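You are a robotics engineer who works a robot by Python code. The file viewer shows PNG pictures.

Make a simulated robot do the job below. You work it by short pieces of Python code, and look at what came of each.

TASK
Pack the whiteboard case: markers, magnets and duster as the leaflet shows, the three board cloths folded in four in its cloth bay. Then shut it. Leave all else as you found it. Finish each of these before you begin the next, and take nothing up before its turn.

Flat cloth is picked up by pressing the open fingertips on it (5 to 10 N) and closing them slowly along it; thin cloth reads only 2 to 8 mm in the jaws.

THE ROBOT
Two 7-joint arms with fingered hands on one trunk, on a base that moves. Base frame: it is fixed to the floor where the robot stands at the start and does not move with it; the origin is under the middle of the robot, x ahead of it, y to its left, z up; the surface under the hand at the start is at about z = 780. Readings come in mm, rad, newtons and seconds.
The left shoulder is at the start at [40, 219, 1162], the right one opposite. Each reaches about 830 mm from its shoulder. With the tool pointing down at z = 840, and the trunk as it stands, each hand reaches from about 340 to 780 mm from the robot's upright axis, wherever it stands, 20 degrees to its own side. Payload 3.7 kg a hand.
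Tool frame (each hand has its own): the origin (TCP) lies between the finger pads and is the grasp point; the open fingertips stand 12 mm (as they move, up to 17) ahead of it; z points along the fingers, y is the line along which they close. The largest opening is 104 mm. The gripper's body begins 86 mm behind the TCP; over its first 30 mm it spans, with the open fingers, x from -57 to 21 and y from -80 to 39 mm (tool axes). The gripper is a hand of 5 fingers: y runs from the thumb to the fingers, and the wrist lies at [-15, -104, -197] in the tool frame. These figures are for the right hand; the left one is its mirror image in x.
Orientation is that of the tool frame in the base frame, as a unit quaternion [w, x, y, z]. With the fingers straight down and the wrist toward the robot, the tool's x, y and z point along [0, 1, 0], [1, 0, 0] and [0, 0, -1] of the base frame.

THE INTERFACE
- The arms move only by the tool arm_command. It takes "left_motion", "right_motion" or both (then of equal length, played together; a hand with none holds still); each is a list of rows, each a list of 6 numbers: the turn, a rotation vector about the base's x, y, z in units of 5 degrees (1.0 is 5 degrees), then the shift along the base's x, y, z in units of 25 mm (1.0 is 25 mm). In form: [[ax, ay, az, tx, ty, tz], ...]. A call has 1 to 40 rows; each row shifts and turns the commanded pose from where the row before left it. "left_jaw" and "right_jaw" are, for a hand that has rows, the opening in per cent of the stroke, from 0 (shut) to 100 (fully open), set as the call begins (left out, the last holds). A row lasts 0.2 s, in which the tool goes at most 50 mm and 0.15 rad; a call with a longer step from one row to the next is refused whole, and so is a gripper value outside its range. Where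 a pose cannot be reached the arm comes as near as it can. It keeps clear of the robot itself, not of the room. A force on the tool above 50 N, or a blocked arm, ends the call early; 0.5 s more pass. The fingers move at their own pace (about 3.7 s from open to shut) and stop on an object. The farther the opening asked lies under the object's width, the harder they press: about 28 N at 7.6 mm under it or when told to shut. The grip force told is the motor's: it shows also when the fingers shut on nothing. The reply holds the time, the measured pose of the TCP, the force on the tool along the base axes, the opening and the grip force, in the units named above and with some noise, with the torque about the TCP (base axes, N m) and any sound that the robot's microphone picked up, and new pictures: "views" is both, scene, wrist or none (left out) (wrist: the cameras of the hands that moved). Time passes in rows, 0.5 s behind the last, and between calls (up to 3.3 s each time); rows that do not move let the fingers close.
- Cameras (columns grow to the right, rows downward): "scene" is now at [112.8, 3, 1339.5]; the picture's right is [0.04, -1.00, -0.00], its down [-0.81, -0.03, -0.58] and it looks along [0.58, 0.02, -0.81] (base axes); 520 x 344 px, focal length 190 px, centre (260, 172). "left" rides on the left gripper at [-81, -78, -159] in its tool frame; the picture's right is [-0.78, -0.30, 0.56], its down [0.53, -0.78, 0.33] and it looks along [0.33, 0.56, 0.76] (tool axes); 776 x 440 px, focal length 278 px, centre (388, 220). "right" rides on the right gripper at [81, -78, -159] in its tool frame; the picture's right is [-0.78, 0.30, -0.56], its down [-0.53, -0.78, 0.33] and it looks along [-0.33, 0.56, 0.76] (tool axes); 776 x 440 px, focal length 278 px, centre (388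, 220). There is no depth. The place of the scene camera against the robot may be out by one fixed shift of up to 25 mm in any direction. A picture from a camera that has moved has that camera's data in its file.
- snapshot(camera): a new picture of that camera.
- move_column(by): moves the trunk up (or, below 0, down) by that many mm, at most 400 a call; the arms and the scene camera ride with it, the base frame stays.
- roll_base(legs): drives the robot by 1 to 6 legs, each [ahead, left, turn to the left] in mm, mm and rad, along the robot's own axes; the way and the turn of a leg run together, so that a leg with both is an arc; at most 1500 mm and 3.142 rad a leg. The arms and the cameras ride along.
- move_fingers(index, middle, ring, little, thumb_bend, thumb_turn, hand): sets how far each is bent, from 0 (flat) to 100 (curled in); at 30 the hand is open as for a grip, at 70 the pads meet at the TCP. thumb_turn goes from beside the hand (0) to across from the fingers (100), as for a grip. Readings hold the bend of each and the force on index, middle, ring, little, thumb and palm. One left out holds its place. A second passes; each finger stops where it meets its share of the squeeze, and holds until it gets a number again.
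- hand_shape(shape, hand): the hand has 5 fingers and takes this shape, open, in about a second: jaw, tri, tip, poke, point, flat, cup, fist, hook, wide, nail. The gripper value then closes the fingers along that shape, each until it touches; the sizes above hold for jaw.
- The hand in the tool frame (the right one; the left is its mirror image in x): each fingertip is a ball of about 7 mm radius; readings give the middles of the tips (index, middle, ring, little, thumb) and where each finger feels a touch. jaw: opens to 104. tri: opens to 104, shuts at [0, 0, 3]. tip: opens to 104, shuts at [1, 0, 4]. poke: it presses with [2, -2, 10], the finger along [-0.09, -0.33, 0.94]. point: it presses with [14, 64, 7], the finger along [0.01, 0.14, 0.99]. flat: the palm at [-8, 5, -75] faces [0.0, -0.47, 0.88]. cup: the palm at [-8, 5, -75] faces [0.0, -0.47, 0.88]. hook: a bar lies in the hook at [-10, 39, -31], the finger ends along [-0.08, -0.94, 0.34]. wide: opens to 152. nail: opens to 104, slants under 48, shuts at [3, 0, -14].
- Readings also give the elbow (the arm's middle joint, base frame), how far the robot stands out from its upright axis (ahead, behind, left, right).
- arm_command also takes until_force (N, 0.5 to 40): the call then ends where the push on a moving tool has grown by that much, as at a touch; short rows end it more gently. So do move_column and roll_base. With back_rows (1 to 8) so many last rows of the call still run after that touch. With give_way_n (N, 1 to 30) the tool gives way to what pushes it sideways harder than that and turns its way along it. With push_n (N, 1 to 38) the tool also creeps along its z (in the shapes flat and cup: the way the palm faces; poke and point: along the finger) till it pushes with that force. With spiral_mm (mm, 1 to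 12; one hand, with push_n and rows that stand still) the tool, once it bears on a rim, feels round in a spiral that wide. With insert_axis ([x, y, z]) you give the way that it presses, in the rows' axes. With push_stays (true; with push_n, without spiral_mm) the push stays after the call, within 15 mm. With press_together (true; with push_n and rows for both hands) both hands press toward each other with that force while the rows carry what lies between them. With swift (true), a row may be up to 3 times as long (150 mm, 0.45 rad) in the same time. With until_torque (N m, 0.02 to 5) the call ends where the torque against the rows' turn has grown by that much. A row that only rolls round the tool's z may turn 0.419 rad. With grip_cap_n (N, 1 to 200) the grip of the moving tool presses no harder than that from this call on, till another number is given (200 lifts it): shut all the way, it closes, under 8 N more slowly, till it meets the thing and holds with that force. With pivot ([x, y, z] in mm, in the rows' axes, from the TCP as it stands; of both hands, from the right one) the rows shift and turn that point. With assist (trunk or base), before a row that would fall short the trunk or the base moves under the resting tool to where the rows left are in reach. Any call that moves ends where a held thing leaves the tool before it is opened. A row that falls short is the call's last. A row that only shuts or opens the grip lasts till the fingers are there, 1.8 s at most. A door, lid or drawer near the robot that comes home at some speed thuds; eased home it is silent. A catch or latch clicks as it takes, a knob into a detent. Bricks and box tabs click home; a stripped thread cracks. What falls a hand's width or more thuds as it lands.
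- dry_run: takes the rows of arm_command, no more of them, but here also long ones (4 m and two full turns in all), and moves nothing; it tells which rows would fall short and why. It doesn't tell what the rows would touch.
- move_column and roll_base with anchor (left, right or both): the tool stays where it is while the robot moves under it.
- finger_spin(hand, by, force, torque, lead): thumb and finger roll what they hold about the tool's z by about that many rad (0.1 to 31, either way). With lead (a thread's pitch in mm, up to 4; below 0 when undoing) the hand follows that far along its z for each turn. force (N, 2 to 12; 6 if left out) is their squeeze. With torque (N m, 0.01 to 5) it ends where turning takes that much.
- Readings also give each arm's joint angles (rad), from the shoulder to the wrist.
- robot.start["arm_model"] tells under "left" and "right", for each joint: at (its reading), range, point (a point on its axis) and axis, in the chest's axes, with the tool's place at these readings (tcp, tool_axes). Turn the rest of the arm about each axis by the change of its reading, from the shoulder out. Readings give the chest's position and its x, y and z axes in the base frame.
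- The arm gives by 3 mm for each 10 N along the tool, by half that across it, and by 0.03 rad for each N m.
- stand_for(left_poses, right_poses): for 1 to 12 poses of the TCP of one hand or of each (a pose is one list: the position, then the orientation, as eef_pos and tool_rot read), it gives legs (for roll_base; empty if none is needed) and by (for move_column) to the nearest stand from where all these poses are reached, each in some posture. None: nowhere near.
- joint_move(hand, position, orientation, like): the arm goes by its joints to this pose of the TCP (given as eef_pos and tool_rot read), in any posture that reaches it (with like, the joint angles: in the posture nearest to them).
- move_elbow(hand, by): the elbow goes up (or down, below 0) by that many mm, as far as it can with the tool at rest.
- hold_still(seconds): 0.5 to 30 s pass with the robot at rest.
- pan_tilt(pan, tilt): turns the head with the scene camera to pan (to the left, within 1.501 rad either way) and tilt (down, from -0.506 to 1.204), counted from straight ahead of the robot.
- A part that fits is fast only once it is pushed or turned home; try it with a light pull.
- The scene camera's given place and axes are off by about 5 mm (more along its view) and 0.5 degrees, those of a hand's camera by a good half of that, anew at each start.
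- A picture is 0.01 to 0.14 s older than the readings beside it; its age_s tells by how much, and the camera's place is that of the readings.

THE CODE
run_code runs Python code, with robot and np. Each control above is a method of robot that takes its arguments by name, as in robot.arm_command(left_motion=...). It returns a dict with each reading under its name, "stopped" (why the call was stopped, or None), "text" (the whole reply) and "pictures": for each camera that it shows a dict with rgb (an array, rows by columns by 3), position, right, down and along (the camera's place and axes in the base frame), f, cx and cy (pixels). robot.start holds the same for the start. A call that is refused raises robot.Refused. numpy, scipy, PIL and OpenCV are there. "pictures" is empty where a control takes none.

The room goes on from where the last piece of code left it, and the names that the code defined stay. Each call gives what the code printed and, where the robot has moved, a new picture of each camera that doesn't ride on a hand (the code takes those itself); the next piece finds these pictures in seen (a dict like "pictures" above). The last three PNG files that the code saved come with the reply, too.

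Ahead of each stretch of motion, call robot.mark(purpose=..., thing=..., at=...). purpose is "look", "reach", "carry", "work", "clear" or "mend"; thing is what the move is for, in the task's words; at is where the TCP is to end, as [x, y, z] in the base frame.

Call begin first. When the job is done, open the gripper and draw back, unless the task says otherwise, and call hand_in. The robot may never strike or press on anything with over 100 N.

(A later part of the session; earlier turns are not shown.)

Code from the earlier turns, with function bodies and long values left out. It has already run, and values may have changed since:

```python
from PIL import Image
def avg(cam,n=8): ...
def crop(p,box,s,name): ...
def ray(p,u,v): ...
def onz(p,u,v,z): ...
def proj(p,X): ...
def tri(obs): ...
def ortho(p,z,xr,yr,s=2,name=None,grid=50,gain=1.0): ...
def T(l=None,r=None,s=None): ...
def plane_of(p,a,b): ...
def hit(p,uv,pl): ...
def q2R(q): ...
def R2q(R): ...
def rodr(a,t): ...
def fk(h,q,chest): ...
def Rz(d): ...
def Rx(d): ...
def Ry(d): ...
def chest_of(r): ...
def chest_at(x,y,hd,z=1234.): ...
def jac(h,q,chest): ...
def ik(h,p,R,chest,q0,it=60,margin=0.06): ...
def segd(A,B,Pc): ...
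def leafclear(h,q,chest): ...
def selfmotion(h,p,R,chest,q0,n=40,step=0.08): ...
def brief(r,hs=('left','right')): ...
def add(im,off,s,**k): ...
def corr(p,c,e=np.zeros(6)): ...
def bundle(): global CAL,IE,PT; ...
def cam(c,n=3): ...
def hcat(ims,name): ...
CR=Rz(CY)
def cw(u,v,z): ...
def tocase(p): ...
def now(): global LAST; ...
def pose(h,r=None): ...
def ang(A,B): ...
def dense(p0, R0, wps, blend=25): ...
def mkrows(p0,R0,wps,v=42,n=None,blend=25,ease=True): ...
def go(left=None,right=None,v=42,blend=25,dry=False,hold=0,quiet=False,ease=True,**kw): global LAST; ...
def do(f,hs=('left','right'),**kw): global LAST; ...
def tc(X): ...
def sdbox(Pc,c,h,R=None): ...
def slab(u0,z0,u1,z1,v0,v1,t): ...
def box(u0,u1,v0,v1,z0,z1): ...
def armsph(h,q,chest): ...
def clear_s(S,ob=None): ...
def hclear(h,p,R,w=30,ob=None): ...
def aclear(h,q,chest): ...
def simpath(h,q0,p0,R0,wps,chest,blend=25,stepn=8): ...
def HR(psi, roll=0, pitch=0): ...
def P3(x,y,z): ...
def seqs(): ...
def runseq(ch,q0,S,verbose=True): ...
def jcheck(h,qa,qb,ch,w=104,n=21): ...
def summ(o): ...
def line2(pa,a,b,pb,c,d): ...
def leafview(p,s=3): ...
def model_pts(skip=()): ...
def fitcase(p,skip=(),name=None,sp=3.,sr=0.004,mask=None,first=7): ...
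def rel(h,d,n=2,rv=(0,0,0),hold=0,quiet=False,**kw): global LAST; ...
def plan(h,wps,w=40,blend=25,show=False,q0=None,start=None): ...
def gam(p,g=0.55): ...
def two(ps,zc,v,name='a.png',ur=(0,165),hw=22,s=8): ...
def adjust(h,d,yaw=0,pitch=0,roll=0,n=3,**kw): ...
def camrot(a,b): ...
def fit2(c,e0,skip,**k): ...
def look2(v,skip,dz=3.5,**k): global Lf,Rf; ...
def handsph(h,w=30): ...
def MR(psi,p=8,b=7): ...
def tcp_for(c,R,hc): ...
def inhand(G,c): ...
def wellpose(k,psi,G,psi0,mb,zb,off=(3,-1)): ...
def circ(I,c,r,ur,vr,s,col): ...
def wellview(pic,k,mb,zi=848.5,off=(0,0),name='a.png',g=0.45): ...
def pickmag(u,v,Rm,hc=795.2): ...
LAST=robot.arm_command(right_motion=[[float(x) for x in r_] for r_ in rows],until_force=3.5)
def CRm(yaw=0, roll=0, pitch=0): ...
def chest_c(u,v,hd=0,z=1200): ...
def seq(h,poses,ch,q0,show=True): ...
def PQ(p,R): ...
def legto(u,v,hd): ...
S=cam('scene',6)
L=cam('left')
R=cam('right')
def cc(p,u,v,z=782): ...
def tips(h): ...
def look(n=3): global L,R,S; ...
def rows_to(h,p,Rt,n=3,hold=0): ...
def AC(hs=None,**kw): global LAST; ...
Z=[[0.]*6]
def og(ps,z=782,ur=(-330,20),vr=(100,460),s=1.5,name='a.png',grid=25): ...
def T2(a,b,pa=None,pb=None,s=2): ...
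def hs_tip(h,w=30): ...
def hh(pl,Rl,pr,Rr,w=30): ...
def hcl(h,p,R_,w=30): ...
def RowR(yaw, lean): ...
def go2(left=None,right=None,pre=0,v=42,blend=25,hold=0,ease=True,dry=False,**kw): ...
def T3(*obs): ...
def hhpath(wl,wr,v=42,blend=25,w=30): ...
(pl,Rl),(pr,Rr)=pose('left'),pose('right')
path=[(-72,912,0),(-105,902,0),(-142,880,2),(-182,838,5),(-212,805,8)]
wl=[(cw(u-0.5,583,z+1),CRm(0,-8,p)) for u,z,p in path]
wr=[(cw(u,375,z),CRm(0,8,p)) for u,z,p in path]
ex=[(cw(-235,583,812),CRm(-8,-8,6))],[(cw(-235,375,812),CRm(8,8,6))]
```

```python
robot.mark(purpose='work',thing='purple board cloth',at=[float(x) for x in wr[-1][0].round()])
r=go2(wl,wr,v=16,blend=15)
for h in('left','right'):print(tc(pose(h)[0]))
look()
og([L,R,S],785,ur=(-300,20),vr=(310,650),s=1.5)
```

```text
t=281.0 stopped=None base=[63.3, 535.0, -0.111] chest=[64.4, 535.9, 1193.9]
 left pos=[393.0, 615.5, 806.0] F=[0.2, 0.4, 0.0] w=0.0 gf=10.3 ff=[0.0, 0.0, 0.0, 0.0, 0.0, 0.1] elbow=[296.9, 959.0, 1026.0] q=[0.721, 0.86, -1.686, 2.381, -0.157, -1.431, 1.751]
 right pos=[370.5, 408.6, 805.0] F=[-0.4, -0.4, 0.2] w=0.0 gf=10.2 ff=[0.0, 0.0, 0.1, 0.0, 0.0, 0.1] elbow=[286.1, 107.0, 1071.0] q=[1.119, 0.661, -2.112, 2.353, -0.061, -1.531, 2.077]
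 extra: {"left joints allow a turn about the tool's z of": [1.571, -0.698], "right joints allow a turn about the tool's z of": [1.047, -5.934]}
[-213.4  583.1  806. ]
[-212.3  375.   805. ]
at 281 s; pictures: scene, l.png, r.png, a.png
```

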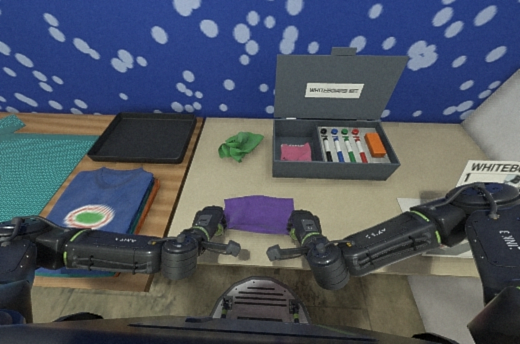

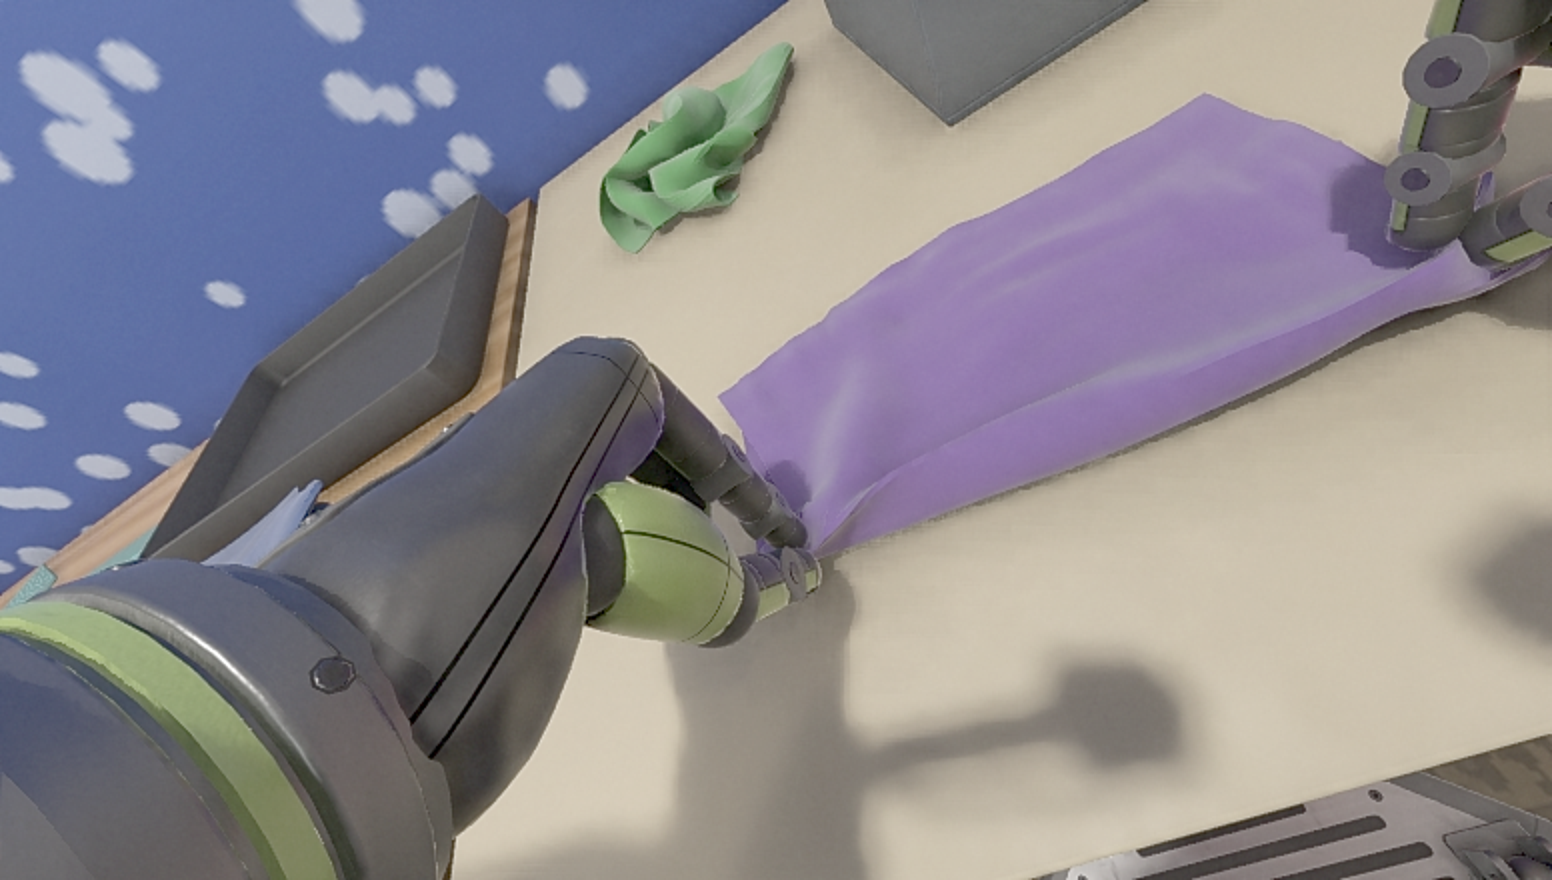

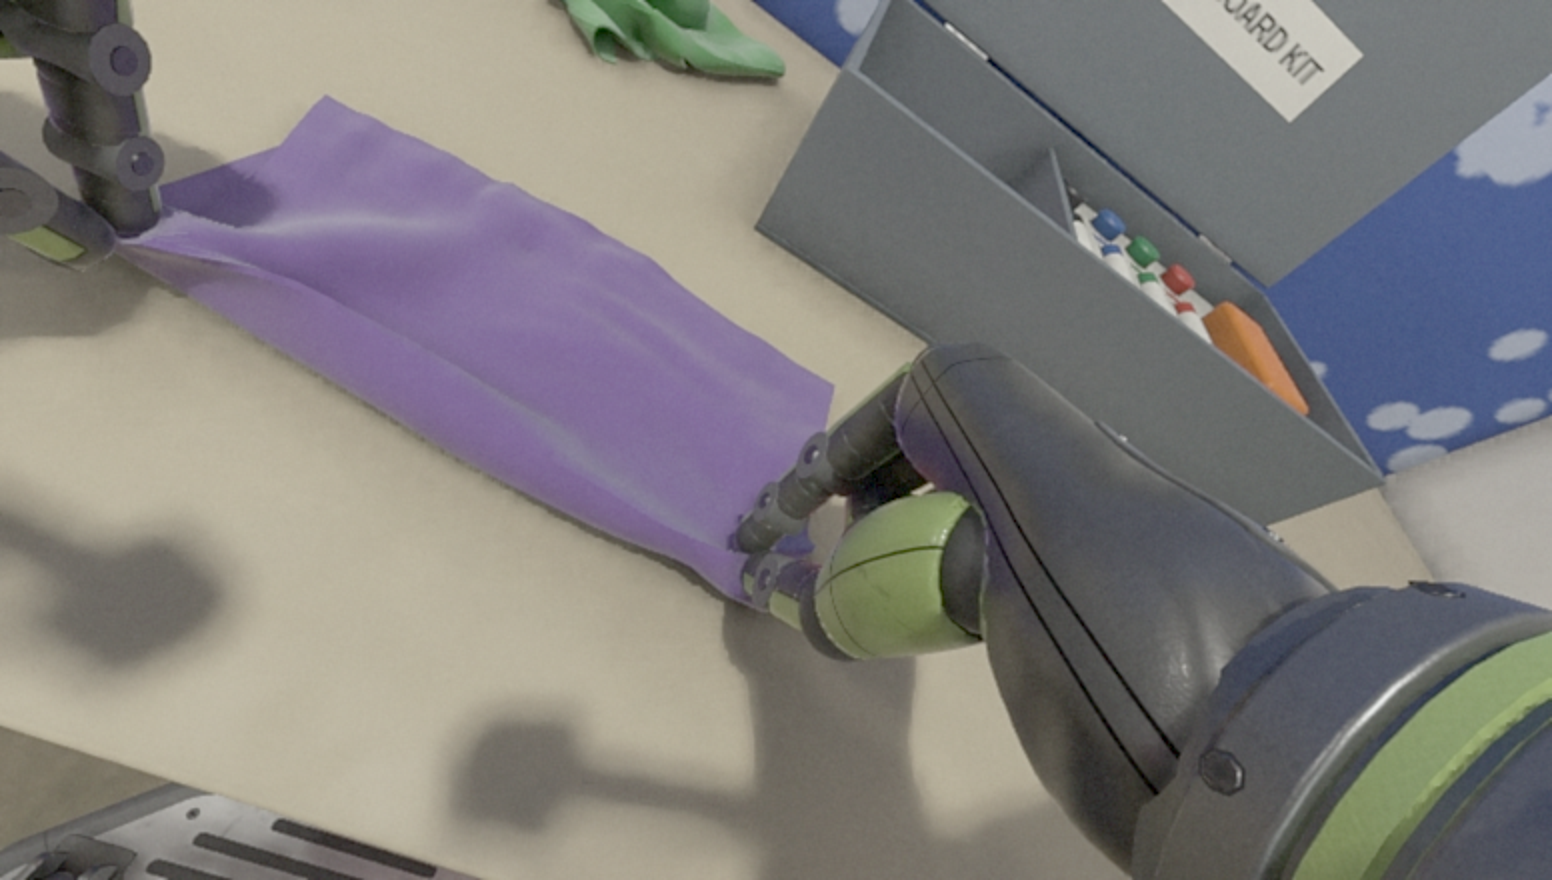

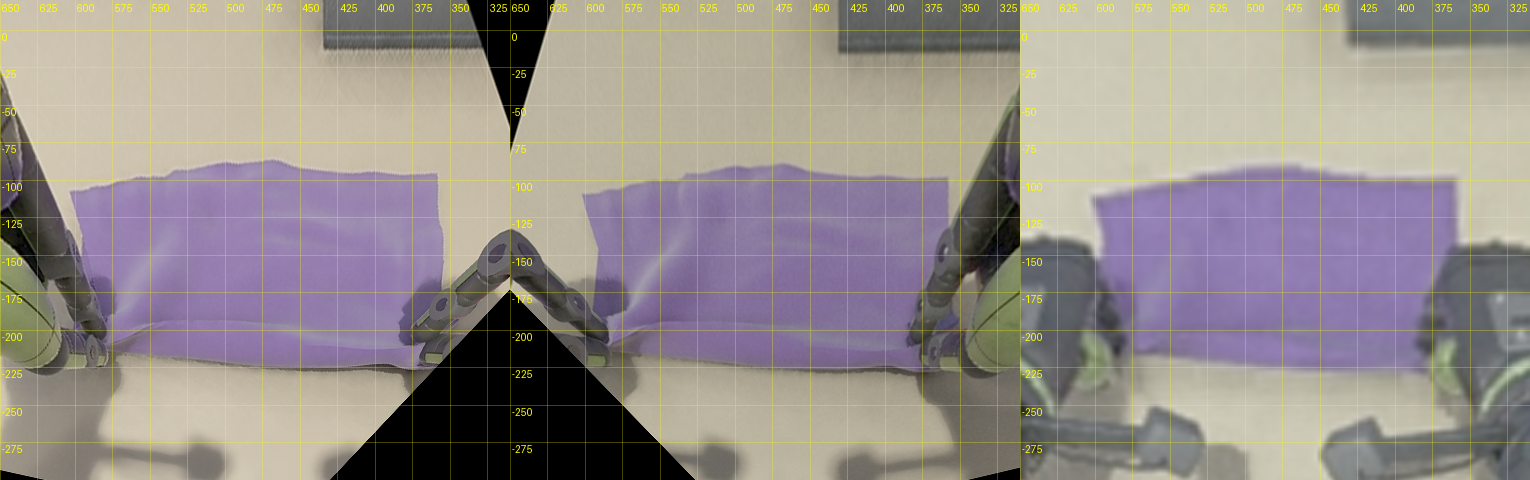

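```python
wl=[(cw(-226,583,805),CRm(-3,-8,8))];wr=[(cw(-232,375,804),CRm(3,8,8))]
r=go2(wl,wr,v=10)
look()
og([L,R,S],785,ur=(-300,20),vr=(310,650),s=1.5)
```

```text
t=282.3 stopped=None base=[63.3, 535.0, -0.111] chest=[64.1, 536.0, 1193.9]
 left pos=[380.8, 617.2, 805.1] F=[0.1, 0.4, -0.3] w=0.0 gf=10.0 ff=[0.0, 0.0, 0.0, 0.0, 0.0, 0.0] elbow=[288.9, 966.0, 1028.0] q=[0.702, 0.89, -1.714, 2.403, -0.216, -1.393, 1.733]
 right pos=[350.8, 410.9, 804.3] F=[-0.5, -0.2, 0.3] w=0.0 gf=10.6 ff=[0.0, 0.0, 0.1, 0.0, 0.0, 0.0] elbow=[279.0, 105.2, 1063.9] q=[1.084, 0.672, -2.145, 2.391, -0.136, -1.552, 2.072]
 extra: {"left joints allow a turn about the tool's z of": [1.571, -0.698], "right joints allow a turn about the tool's z of": [0.698, -5.934]}
at 282 s; pictures: scene, l.png, r.png, a.png
```

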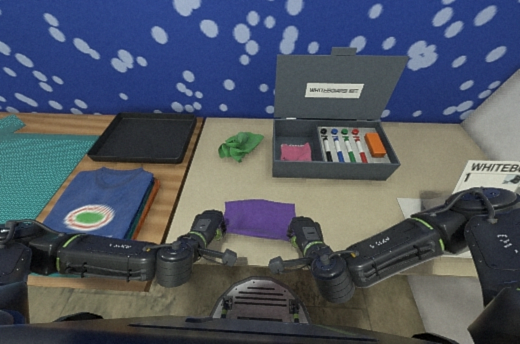

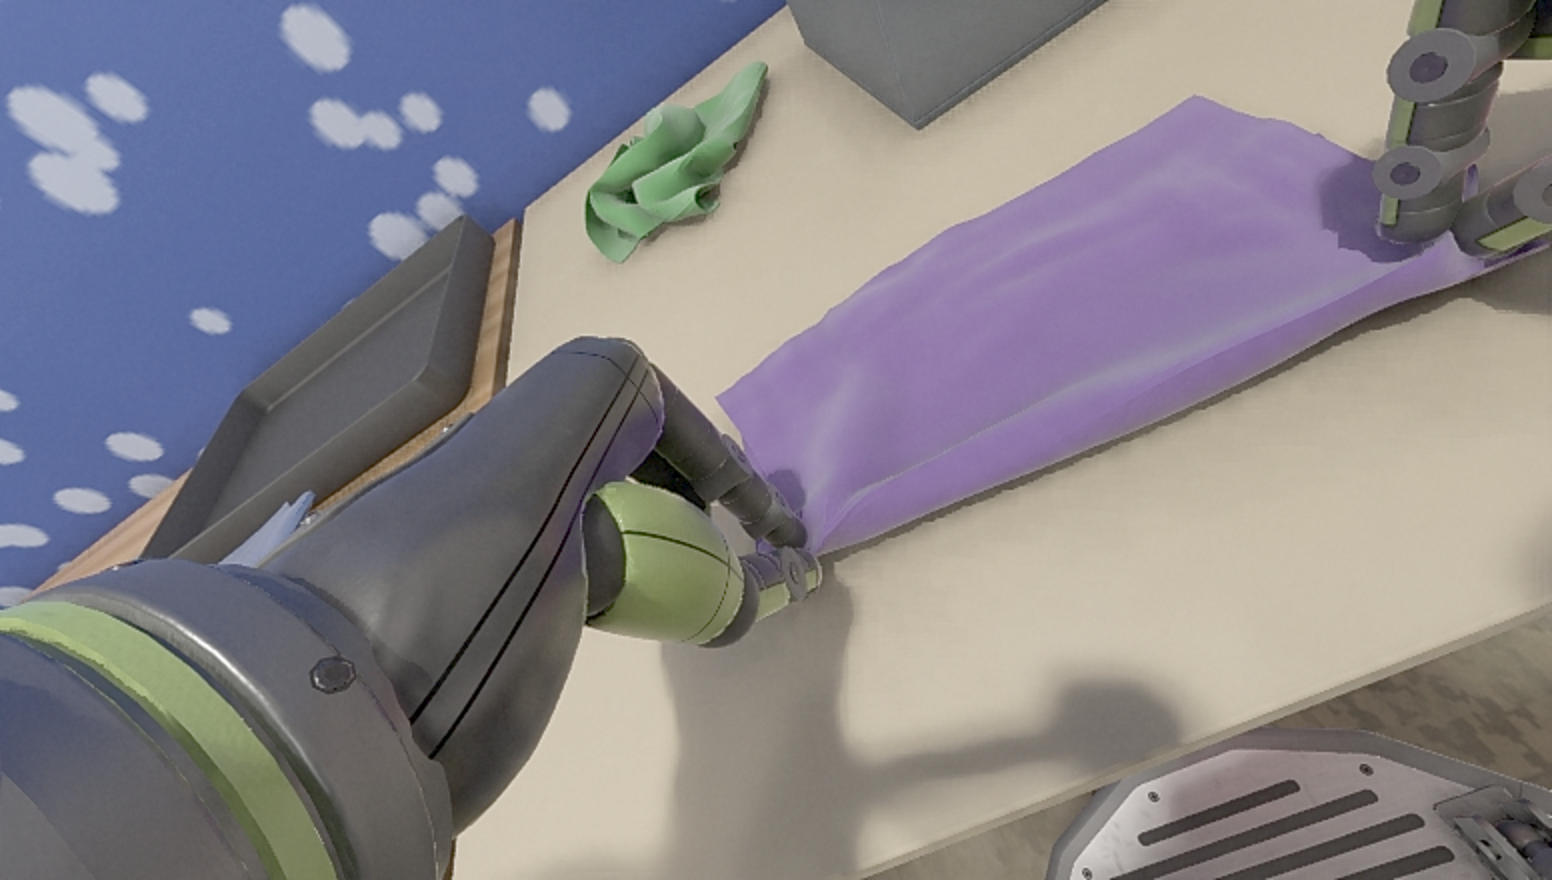

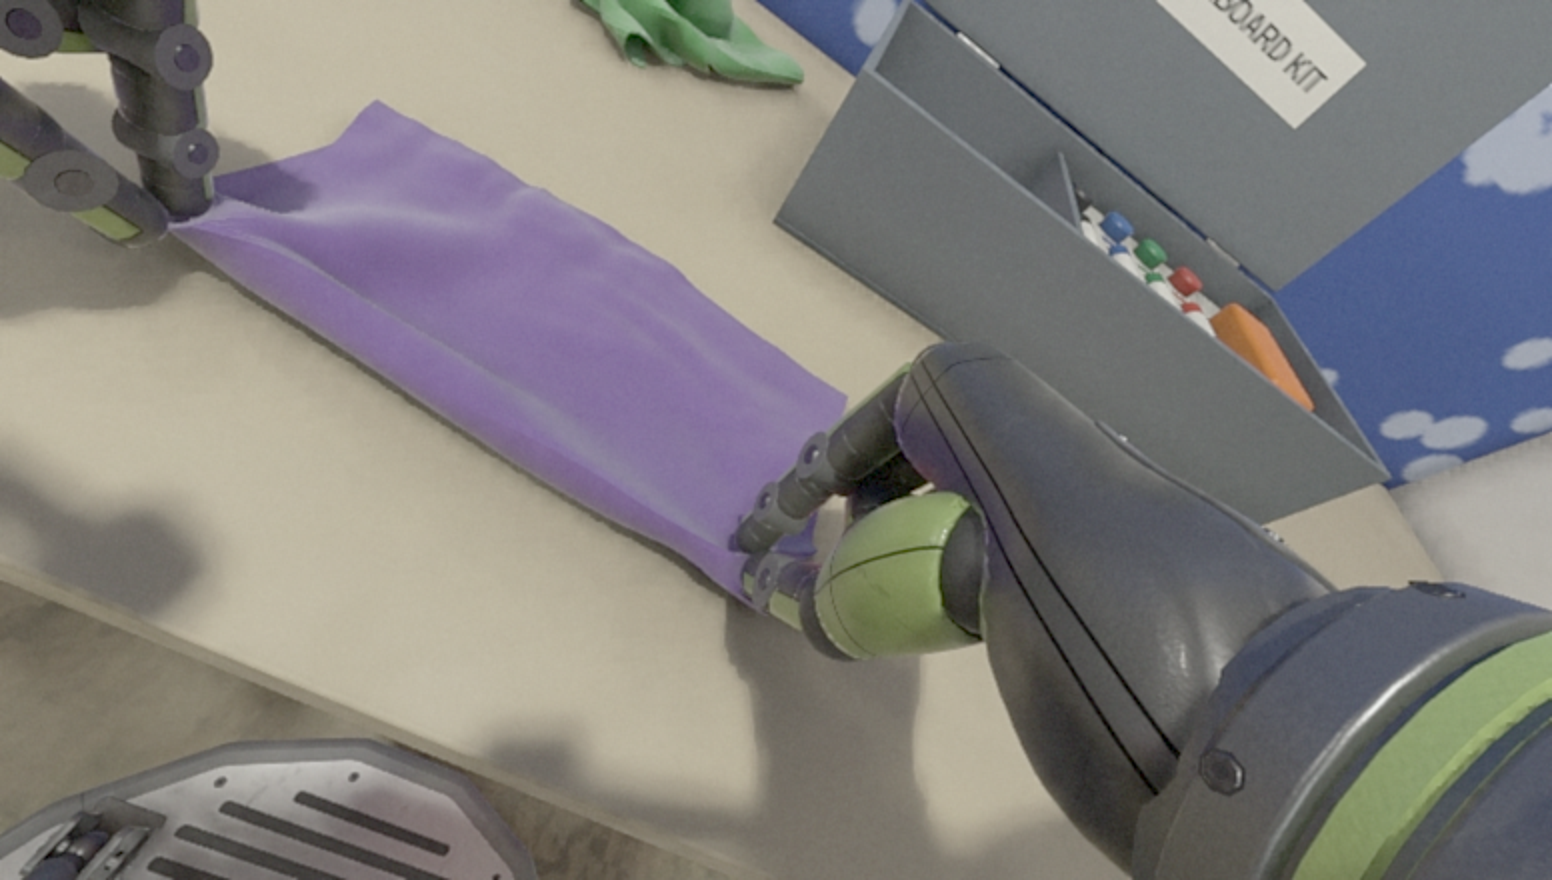

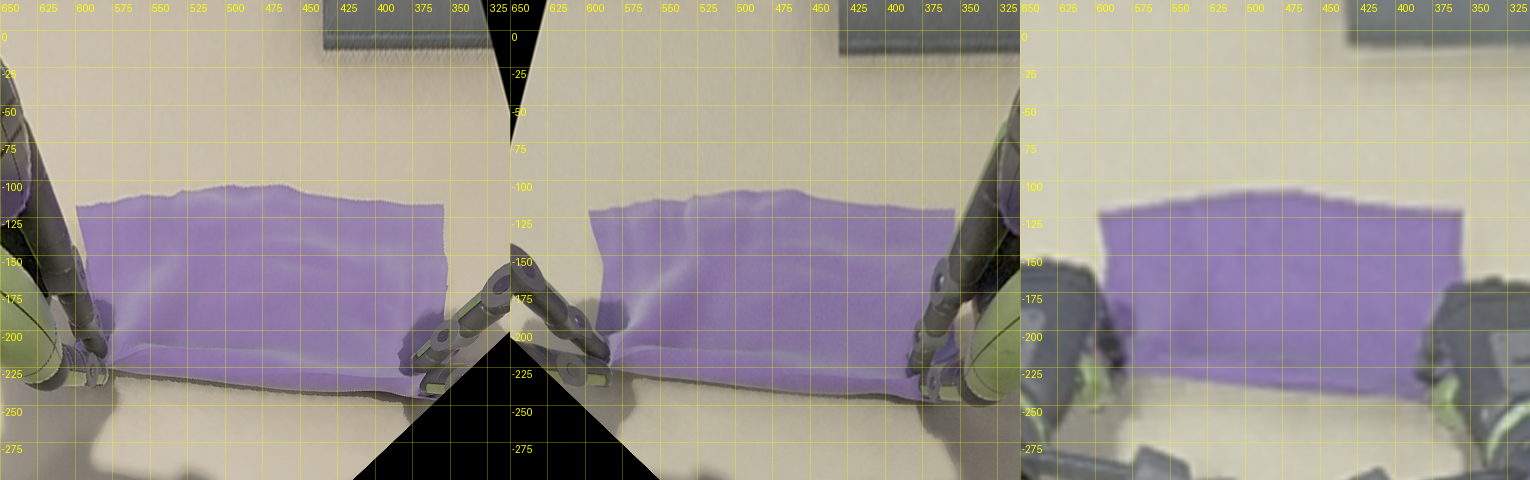

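```python
wl=[(cw(-238,583,808),CRm(-8,-8,6)),(cw(-234,578,848),CRm(-28,-8,2)),(cw(-225,545,868),RowR(-60,8))]
wr=[(cw(-246,375,807),CRm(8,8,6)),(cw(-232,377,848),CRm(25,5,2)),(cw(-150,395,872),RowR(60,0))]
plan('left',wl);plan('right',wr);print(hhpath(wl,wr,v=30,blend=10))
go2(wl,wr,v=30,blend=10,dry=True)
robot.mark(purpose='clear',thing='purple board cloth',at=[float(x) for x in wr[-1][0].round()])
r=go2(wl,wr,pre=1,v=30,blend=10,left_jaw=28,right_jaw=28)
look()
og([L,R,S],785,ur=(-300,20),vr=(310,650),s=1.5)
```

```text
left fail 0 arm (351.2, 'front', 17) hand (207.2, 'front', 15) @35/37 lim 0.04 j4 jump 0.04 min|q6| 0.87 q [1.25, 0.93, -1.87, 2.44, 0.43, -0.87, 0.78] elbow [ 345.  969. 1124.]
right fail 0 arm (100.1, 'leaf', 8) hand (99.7, 'front', 21) @35/36 lim 0.04 j4 jump 0.04 min|q6| 0.34 q [1.9, 0.58, -2.46, 2.12, 0.6, -0.34, 1.16] elbow [ 319.  123. 1268.]
[40.8, 55.6, 67.8, 80.2, 92.7, 104.2, 110.3, 117.9, 113.1, 106.3, 101.4, 98.5, 97.6, 96.7]
14 every row is in reach
left fingertips at the last pose, as now bent (base frame): [[377.0, 575.0, 863.0], [375.0, 585.0, 927.0], [389.0, 595.0, 935.0], [399.0, 599.0, 941.0], [373.0, 589.0, 863.0]]
right fingertips at the last pose, as now bent (base frame): [[432.0, 428.0, 868.0], [441.0, 415.0, 930.0], [453.0, 403.0, 937.0], [462.0, 396.0, 942.0], [431.0, 415.0, 869.0]]
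t=287.1 stopped=None base=[63.3, 535.0, -0.111] chest=[64.9, 535.5, 1194.2]
 left pos=[376.9, 578.9, 867.8] F=[-0.1, 0.5, -0.2] w=31.5 gf=0.1 ff=[0.0, 0.0, 0.0, 0.0, 0.0, 0.0] elbow=[348.1, 967.1, 1125.9] q=[1.26, 0.923, -1.887, 2.452, 0.41, -0.885, 0.799]
 right pos=[434.8, 422.1, 871.0] F=[-0.2, -0.4, 0.1] w=30.4 gf=0.1 ff=[0.0, 0.1, 0.0, 0.0, 0.1, 0.1] elbow=[304.9, 93.0, 1226.8] q=[1.747, 0.702, -2.26, 2.136, 0.813, -0.466, 0.826]
 extra: {"left joints allow a turn about the tool's z of": [0.698, -0.349], "right joints allow a turn about the tool's z of": [2.269, -0.175]}
at 287 s; pictures: scene, l.png, r.png, a.png
```

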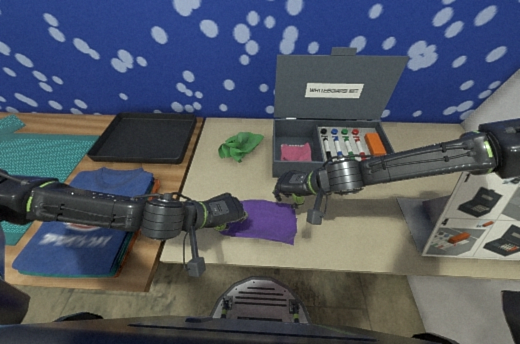

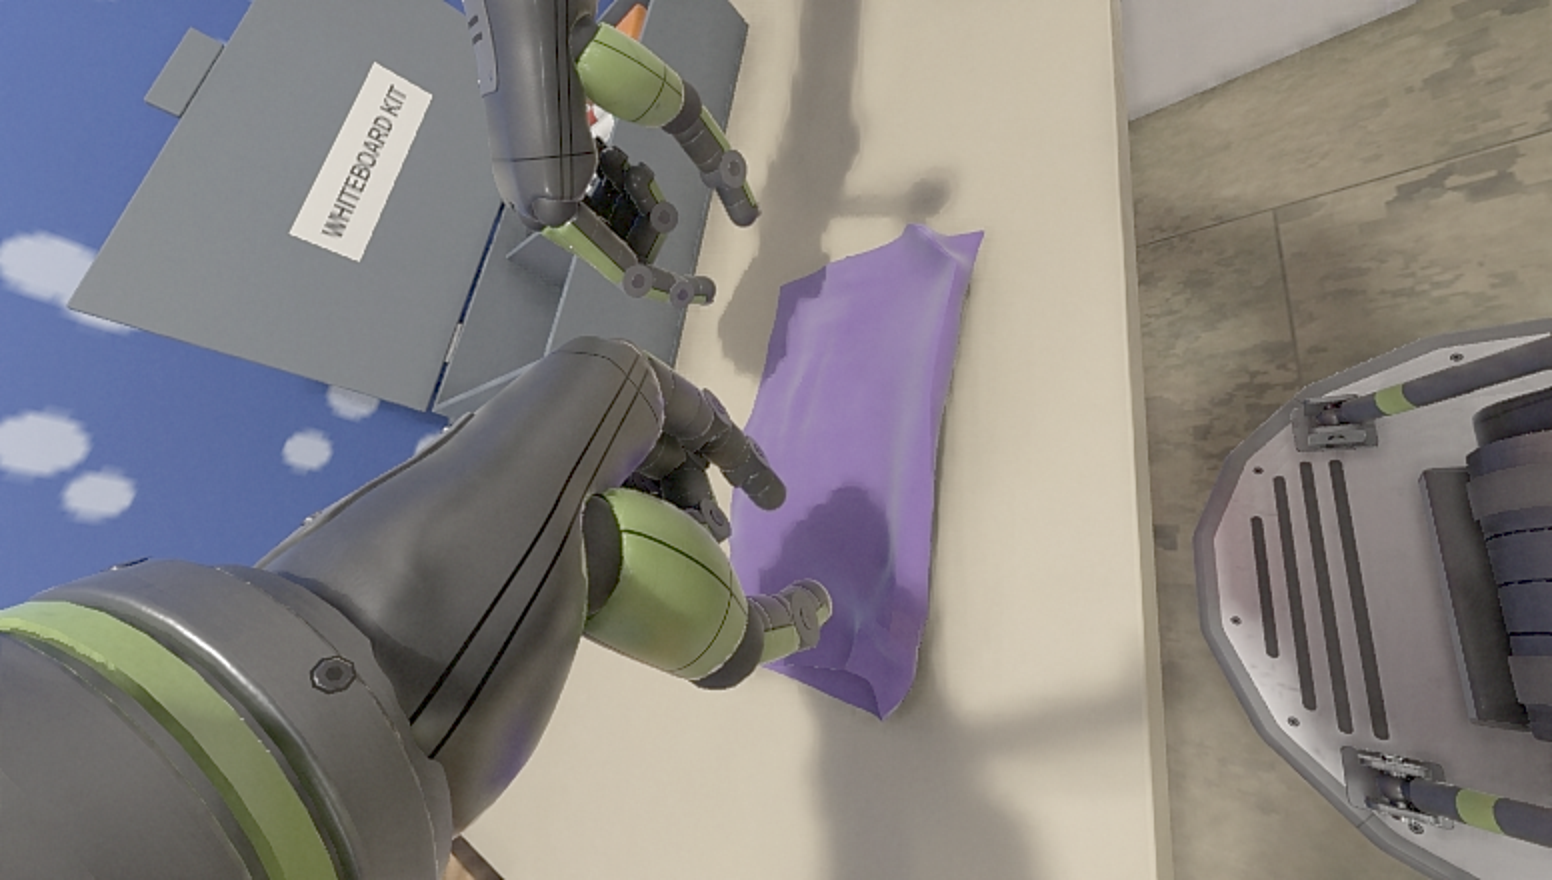

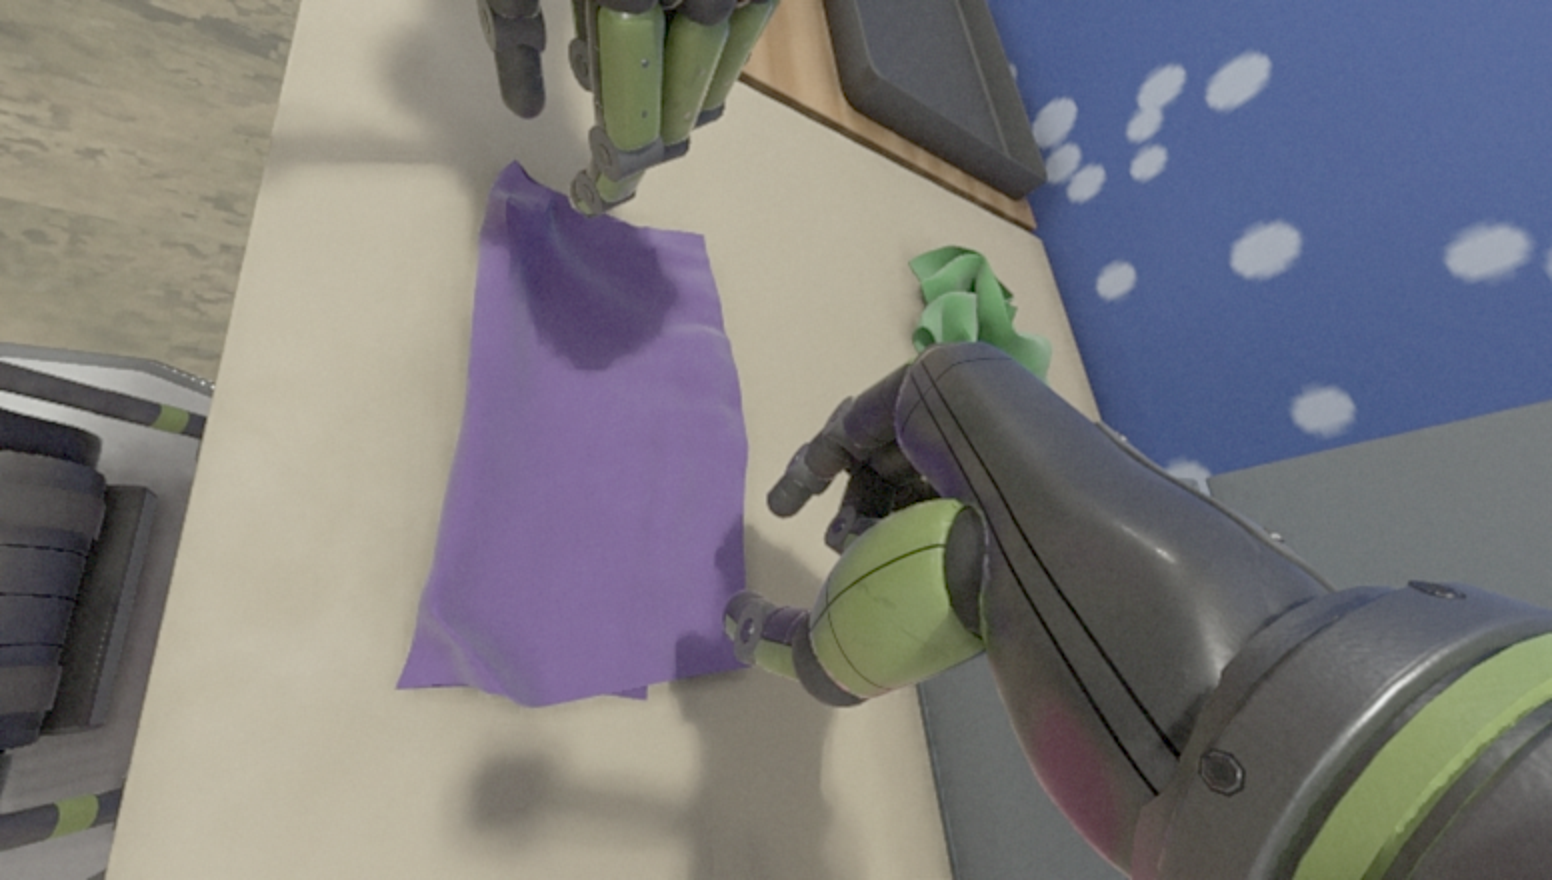

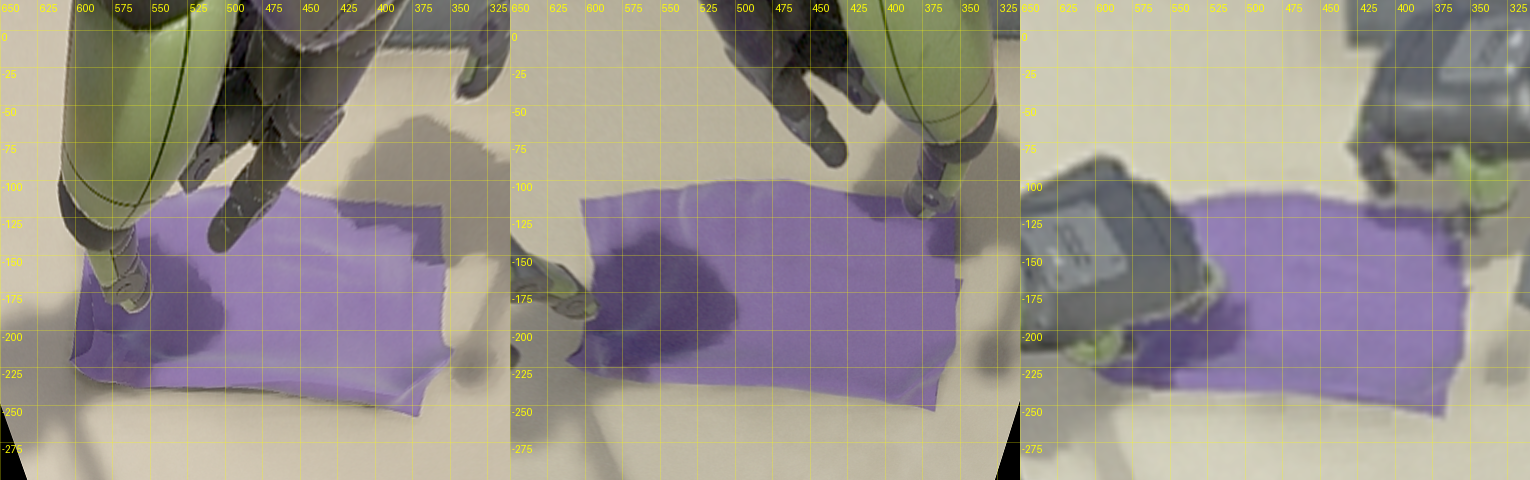

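```python
R8_=cam('right',10);L8_=cam('left',10)
def enh(I,lo=2,hi=98):
    a=np.array(I).astype(float);g=a.mean(2);m=(a[...,2]>a[...,1]+15)
    from scipy.ndimage import gaussian_filter as gf
    d=g-gf(g,14);return Image.fromarray(np.clip(128+d*14,0,255).astype(np.uint8)).convert('RGB')
A=[ortho(tocase(gam(p)),785,(-275,-80),(335,625),2.7,grid=0) for p in (L8_,R8_)]
B=[ortho(tocase(gam(p)),785,(-275,-80),(335,625),2.7,grid=25) for p in (L8_,R8_)]
hcat([enh(a) for a in A],'a.png');hcat(B,'b.png')
crop(gam(L8_),(360,270,480,380),9,'c.png')
```

```text
at 287 s; pictures: a.png, b.png, c.png
```

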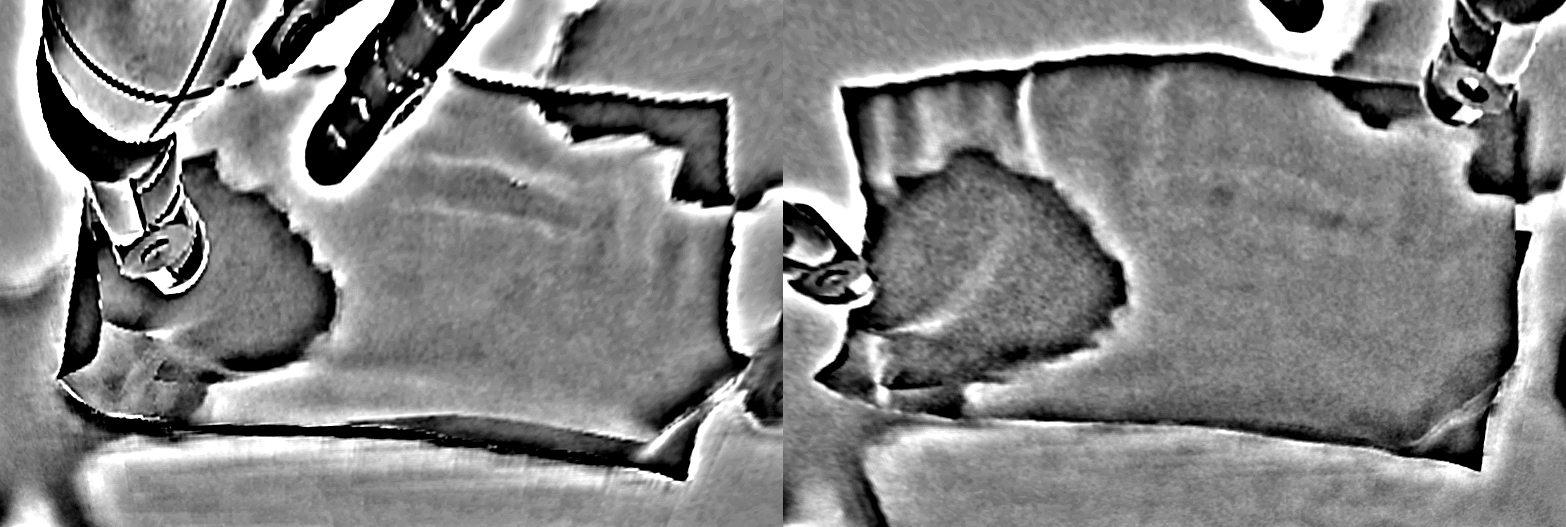

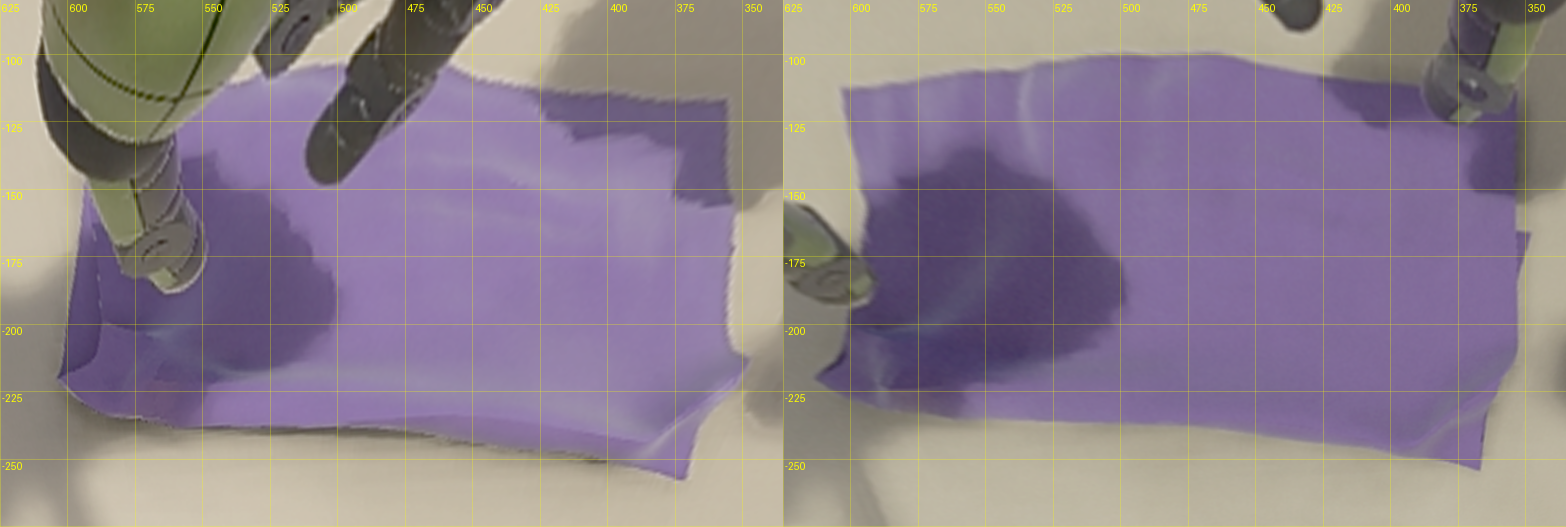

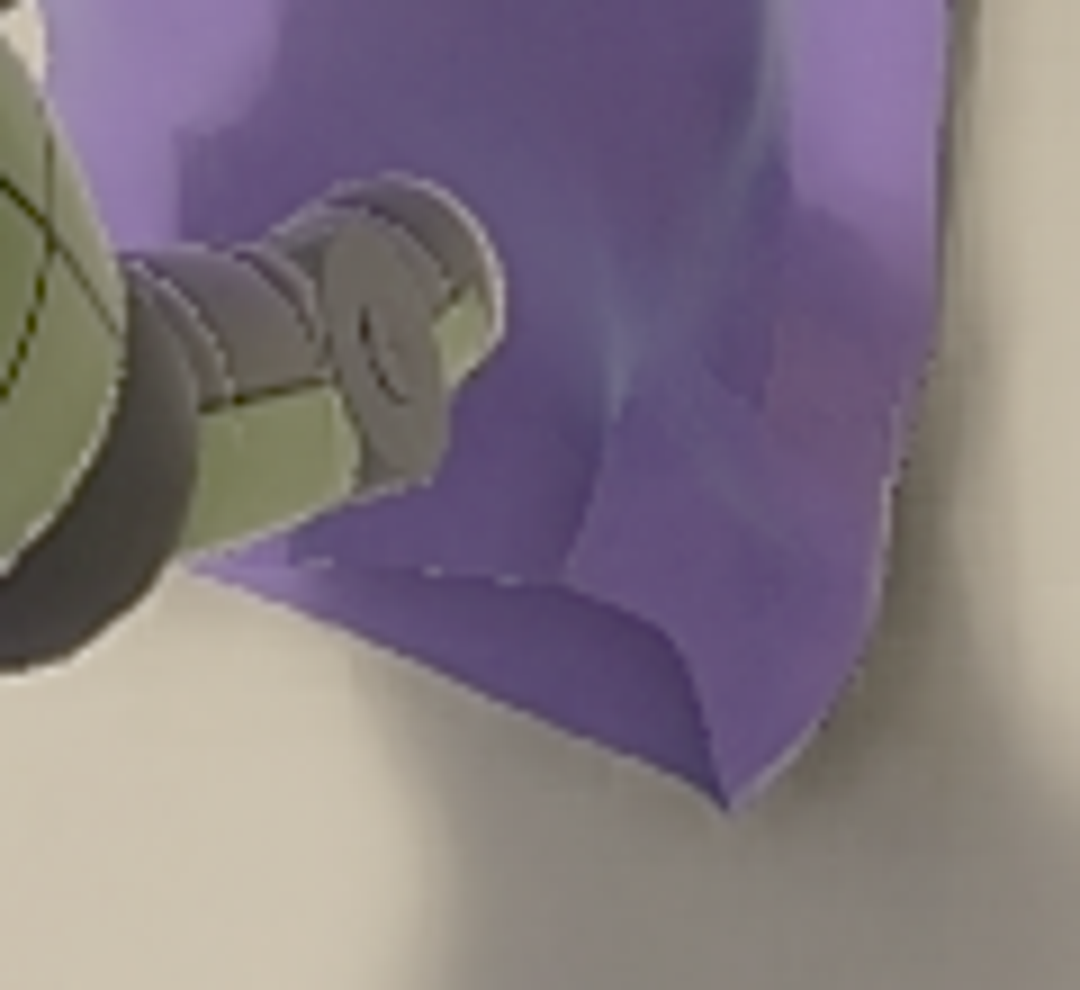

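```python
robot.mark(purpose='mend',thing='purple board cloth',at=[float(x) for x in cw(-126,387,793).round()])
Rr=CRm(70,0,1)
wr=[(cw(-126,387,802),Rr)];wl=[(cw(-215,590,885),RowR(-62,8))]
plan('right',wr);print(hh(*wl[0],cw(-200,432,868),Rr))
r=go2(wl,wr,v=20,right_jaw=32)
r=AC(right_motion=Z*5,push_n=5)
print(tc(pose('right')[0]),tips('right')[[0,4]].round(1).tolist())
r=AC(right_motion=Z*3,push_n=5,right_jaw=0,grip_cap_n=10)
print(tc(pose('right')[0]),LAST['right_fingertips'][0],LAST['right_fingertips'][4])
look()
og([L,R,S],785,ur=(-300,20),vr=(310,650),s=1.5)
```

```text
right fail 0 arm (136.8, 'front', 19) hand (62.9, 'front', 9) @8/9 lim 0.12 j3 jump 0.05 min|q6| 0.12 q [1.68, 0.56, -2.45, 1.86, 0.86, -0.12, 0.63] elbow [ 334.  127. 1211.]
(76.5, 14, 14)
t=288.8 stopped=None base=[63.3, 535.0, -0.111] chest=[65.2, 536.1, 1194.6]
 left pos=[392.5, 622.9, 885.1] F=[0.2, 0.6, -0.2] w=31.5 gf=0.0 ff=[0.0, 0.0, 0.1, 0.1, 0.0, 0.0] elbow=[308.9, 1008.0, 1163.1] q=[1.405, 1.122, -1.95, 2.454, 0.618, -0.7, 0.562]
 right pos=[458.0, 410.4, 802.1] F=[-0.1, -0.6, 0.3] w=33.6 gf=0.0 ff=[0.1, 0.0, 0.1, 0.0, 0.0, 0.0] elbow=[321.0, 108.9, 1189.8] q=[1.602, 0.634, -2.313, 1.862, 1.152, -0.222, 0.255]
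 extra: {"left joints allow a turn about the tool's z of": [4.538, -0.175], "right joints allow a turn about the tool's z of": [2.793, 0.0]}
t=290.0 stopped=None base=[63.3, 535.0, -0.111] chest=[64.9, 536.1, 1194.6]
 right pos=[458.4, 411.2, 793.9] F=[-0.3, -1.0, 2.2] w=33.9 gf=0.0 ff=[0.0, 0.1, 0.0, 0.1, 0.1, 0.0] elbow=[321.9, 110.0, 1183.1] q=[1.573, 0.628, -2.302, 1.843, 1.133, -0.218, 0.258]
 extra: {'left_mean force': [0.11, 0.46, -0.21], 'right_mean force': [-0.14, -0.6, 0.49], "right joints allow a turn about the tool's z of": [2.793, 0.0]}
[-125.3  387.5  793.9] [[-117.4, 409.8, 789.5], [-133.8, 364.3, 790.2]]
t=292.7 stopped=None base=[63.3, 535.0, -0.111] chest=[64.8, 536.2, 1194.6]
 right pos=[458.3, 411.2, 793.4] F=[-0.7, -0.5, 2.2] w=0.0 gf=9.9 ff=[0.0, 0.0, 0.0, 0.1, 0.0, 0.0] elbow=[322.0, 110.1, 1182.1] q=[1.571, 0.627, -2.302, 1.841, 1.133, -0.218, 0.258]
 extra: {'left_mean force': [0.13, 0.44, -0.24], 'right_mean force': [-0.83, -0.54, 3.82], "right joints allow a turn about the tool's z of": [2.793, 0.0]}
[-125.4  387.5  793.4] [10.3, -0.4, 3.1] [-4.6, -5.7, 2.2]
at 293 s; pictures: scene, l.png, r.png, a.png
```

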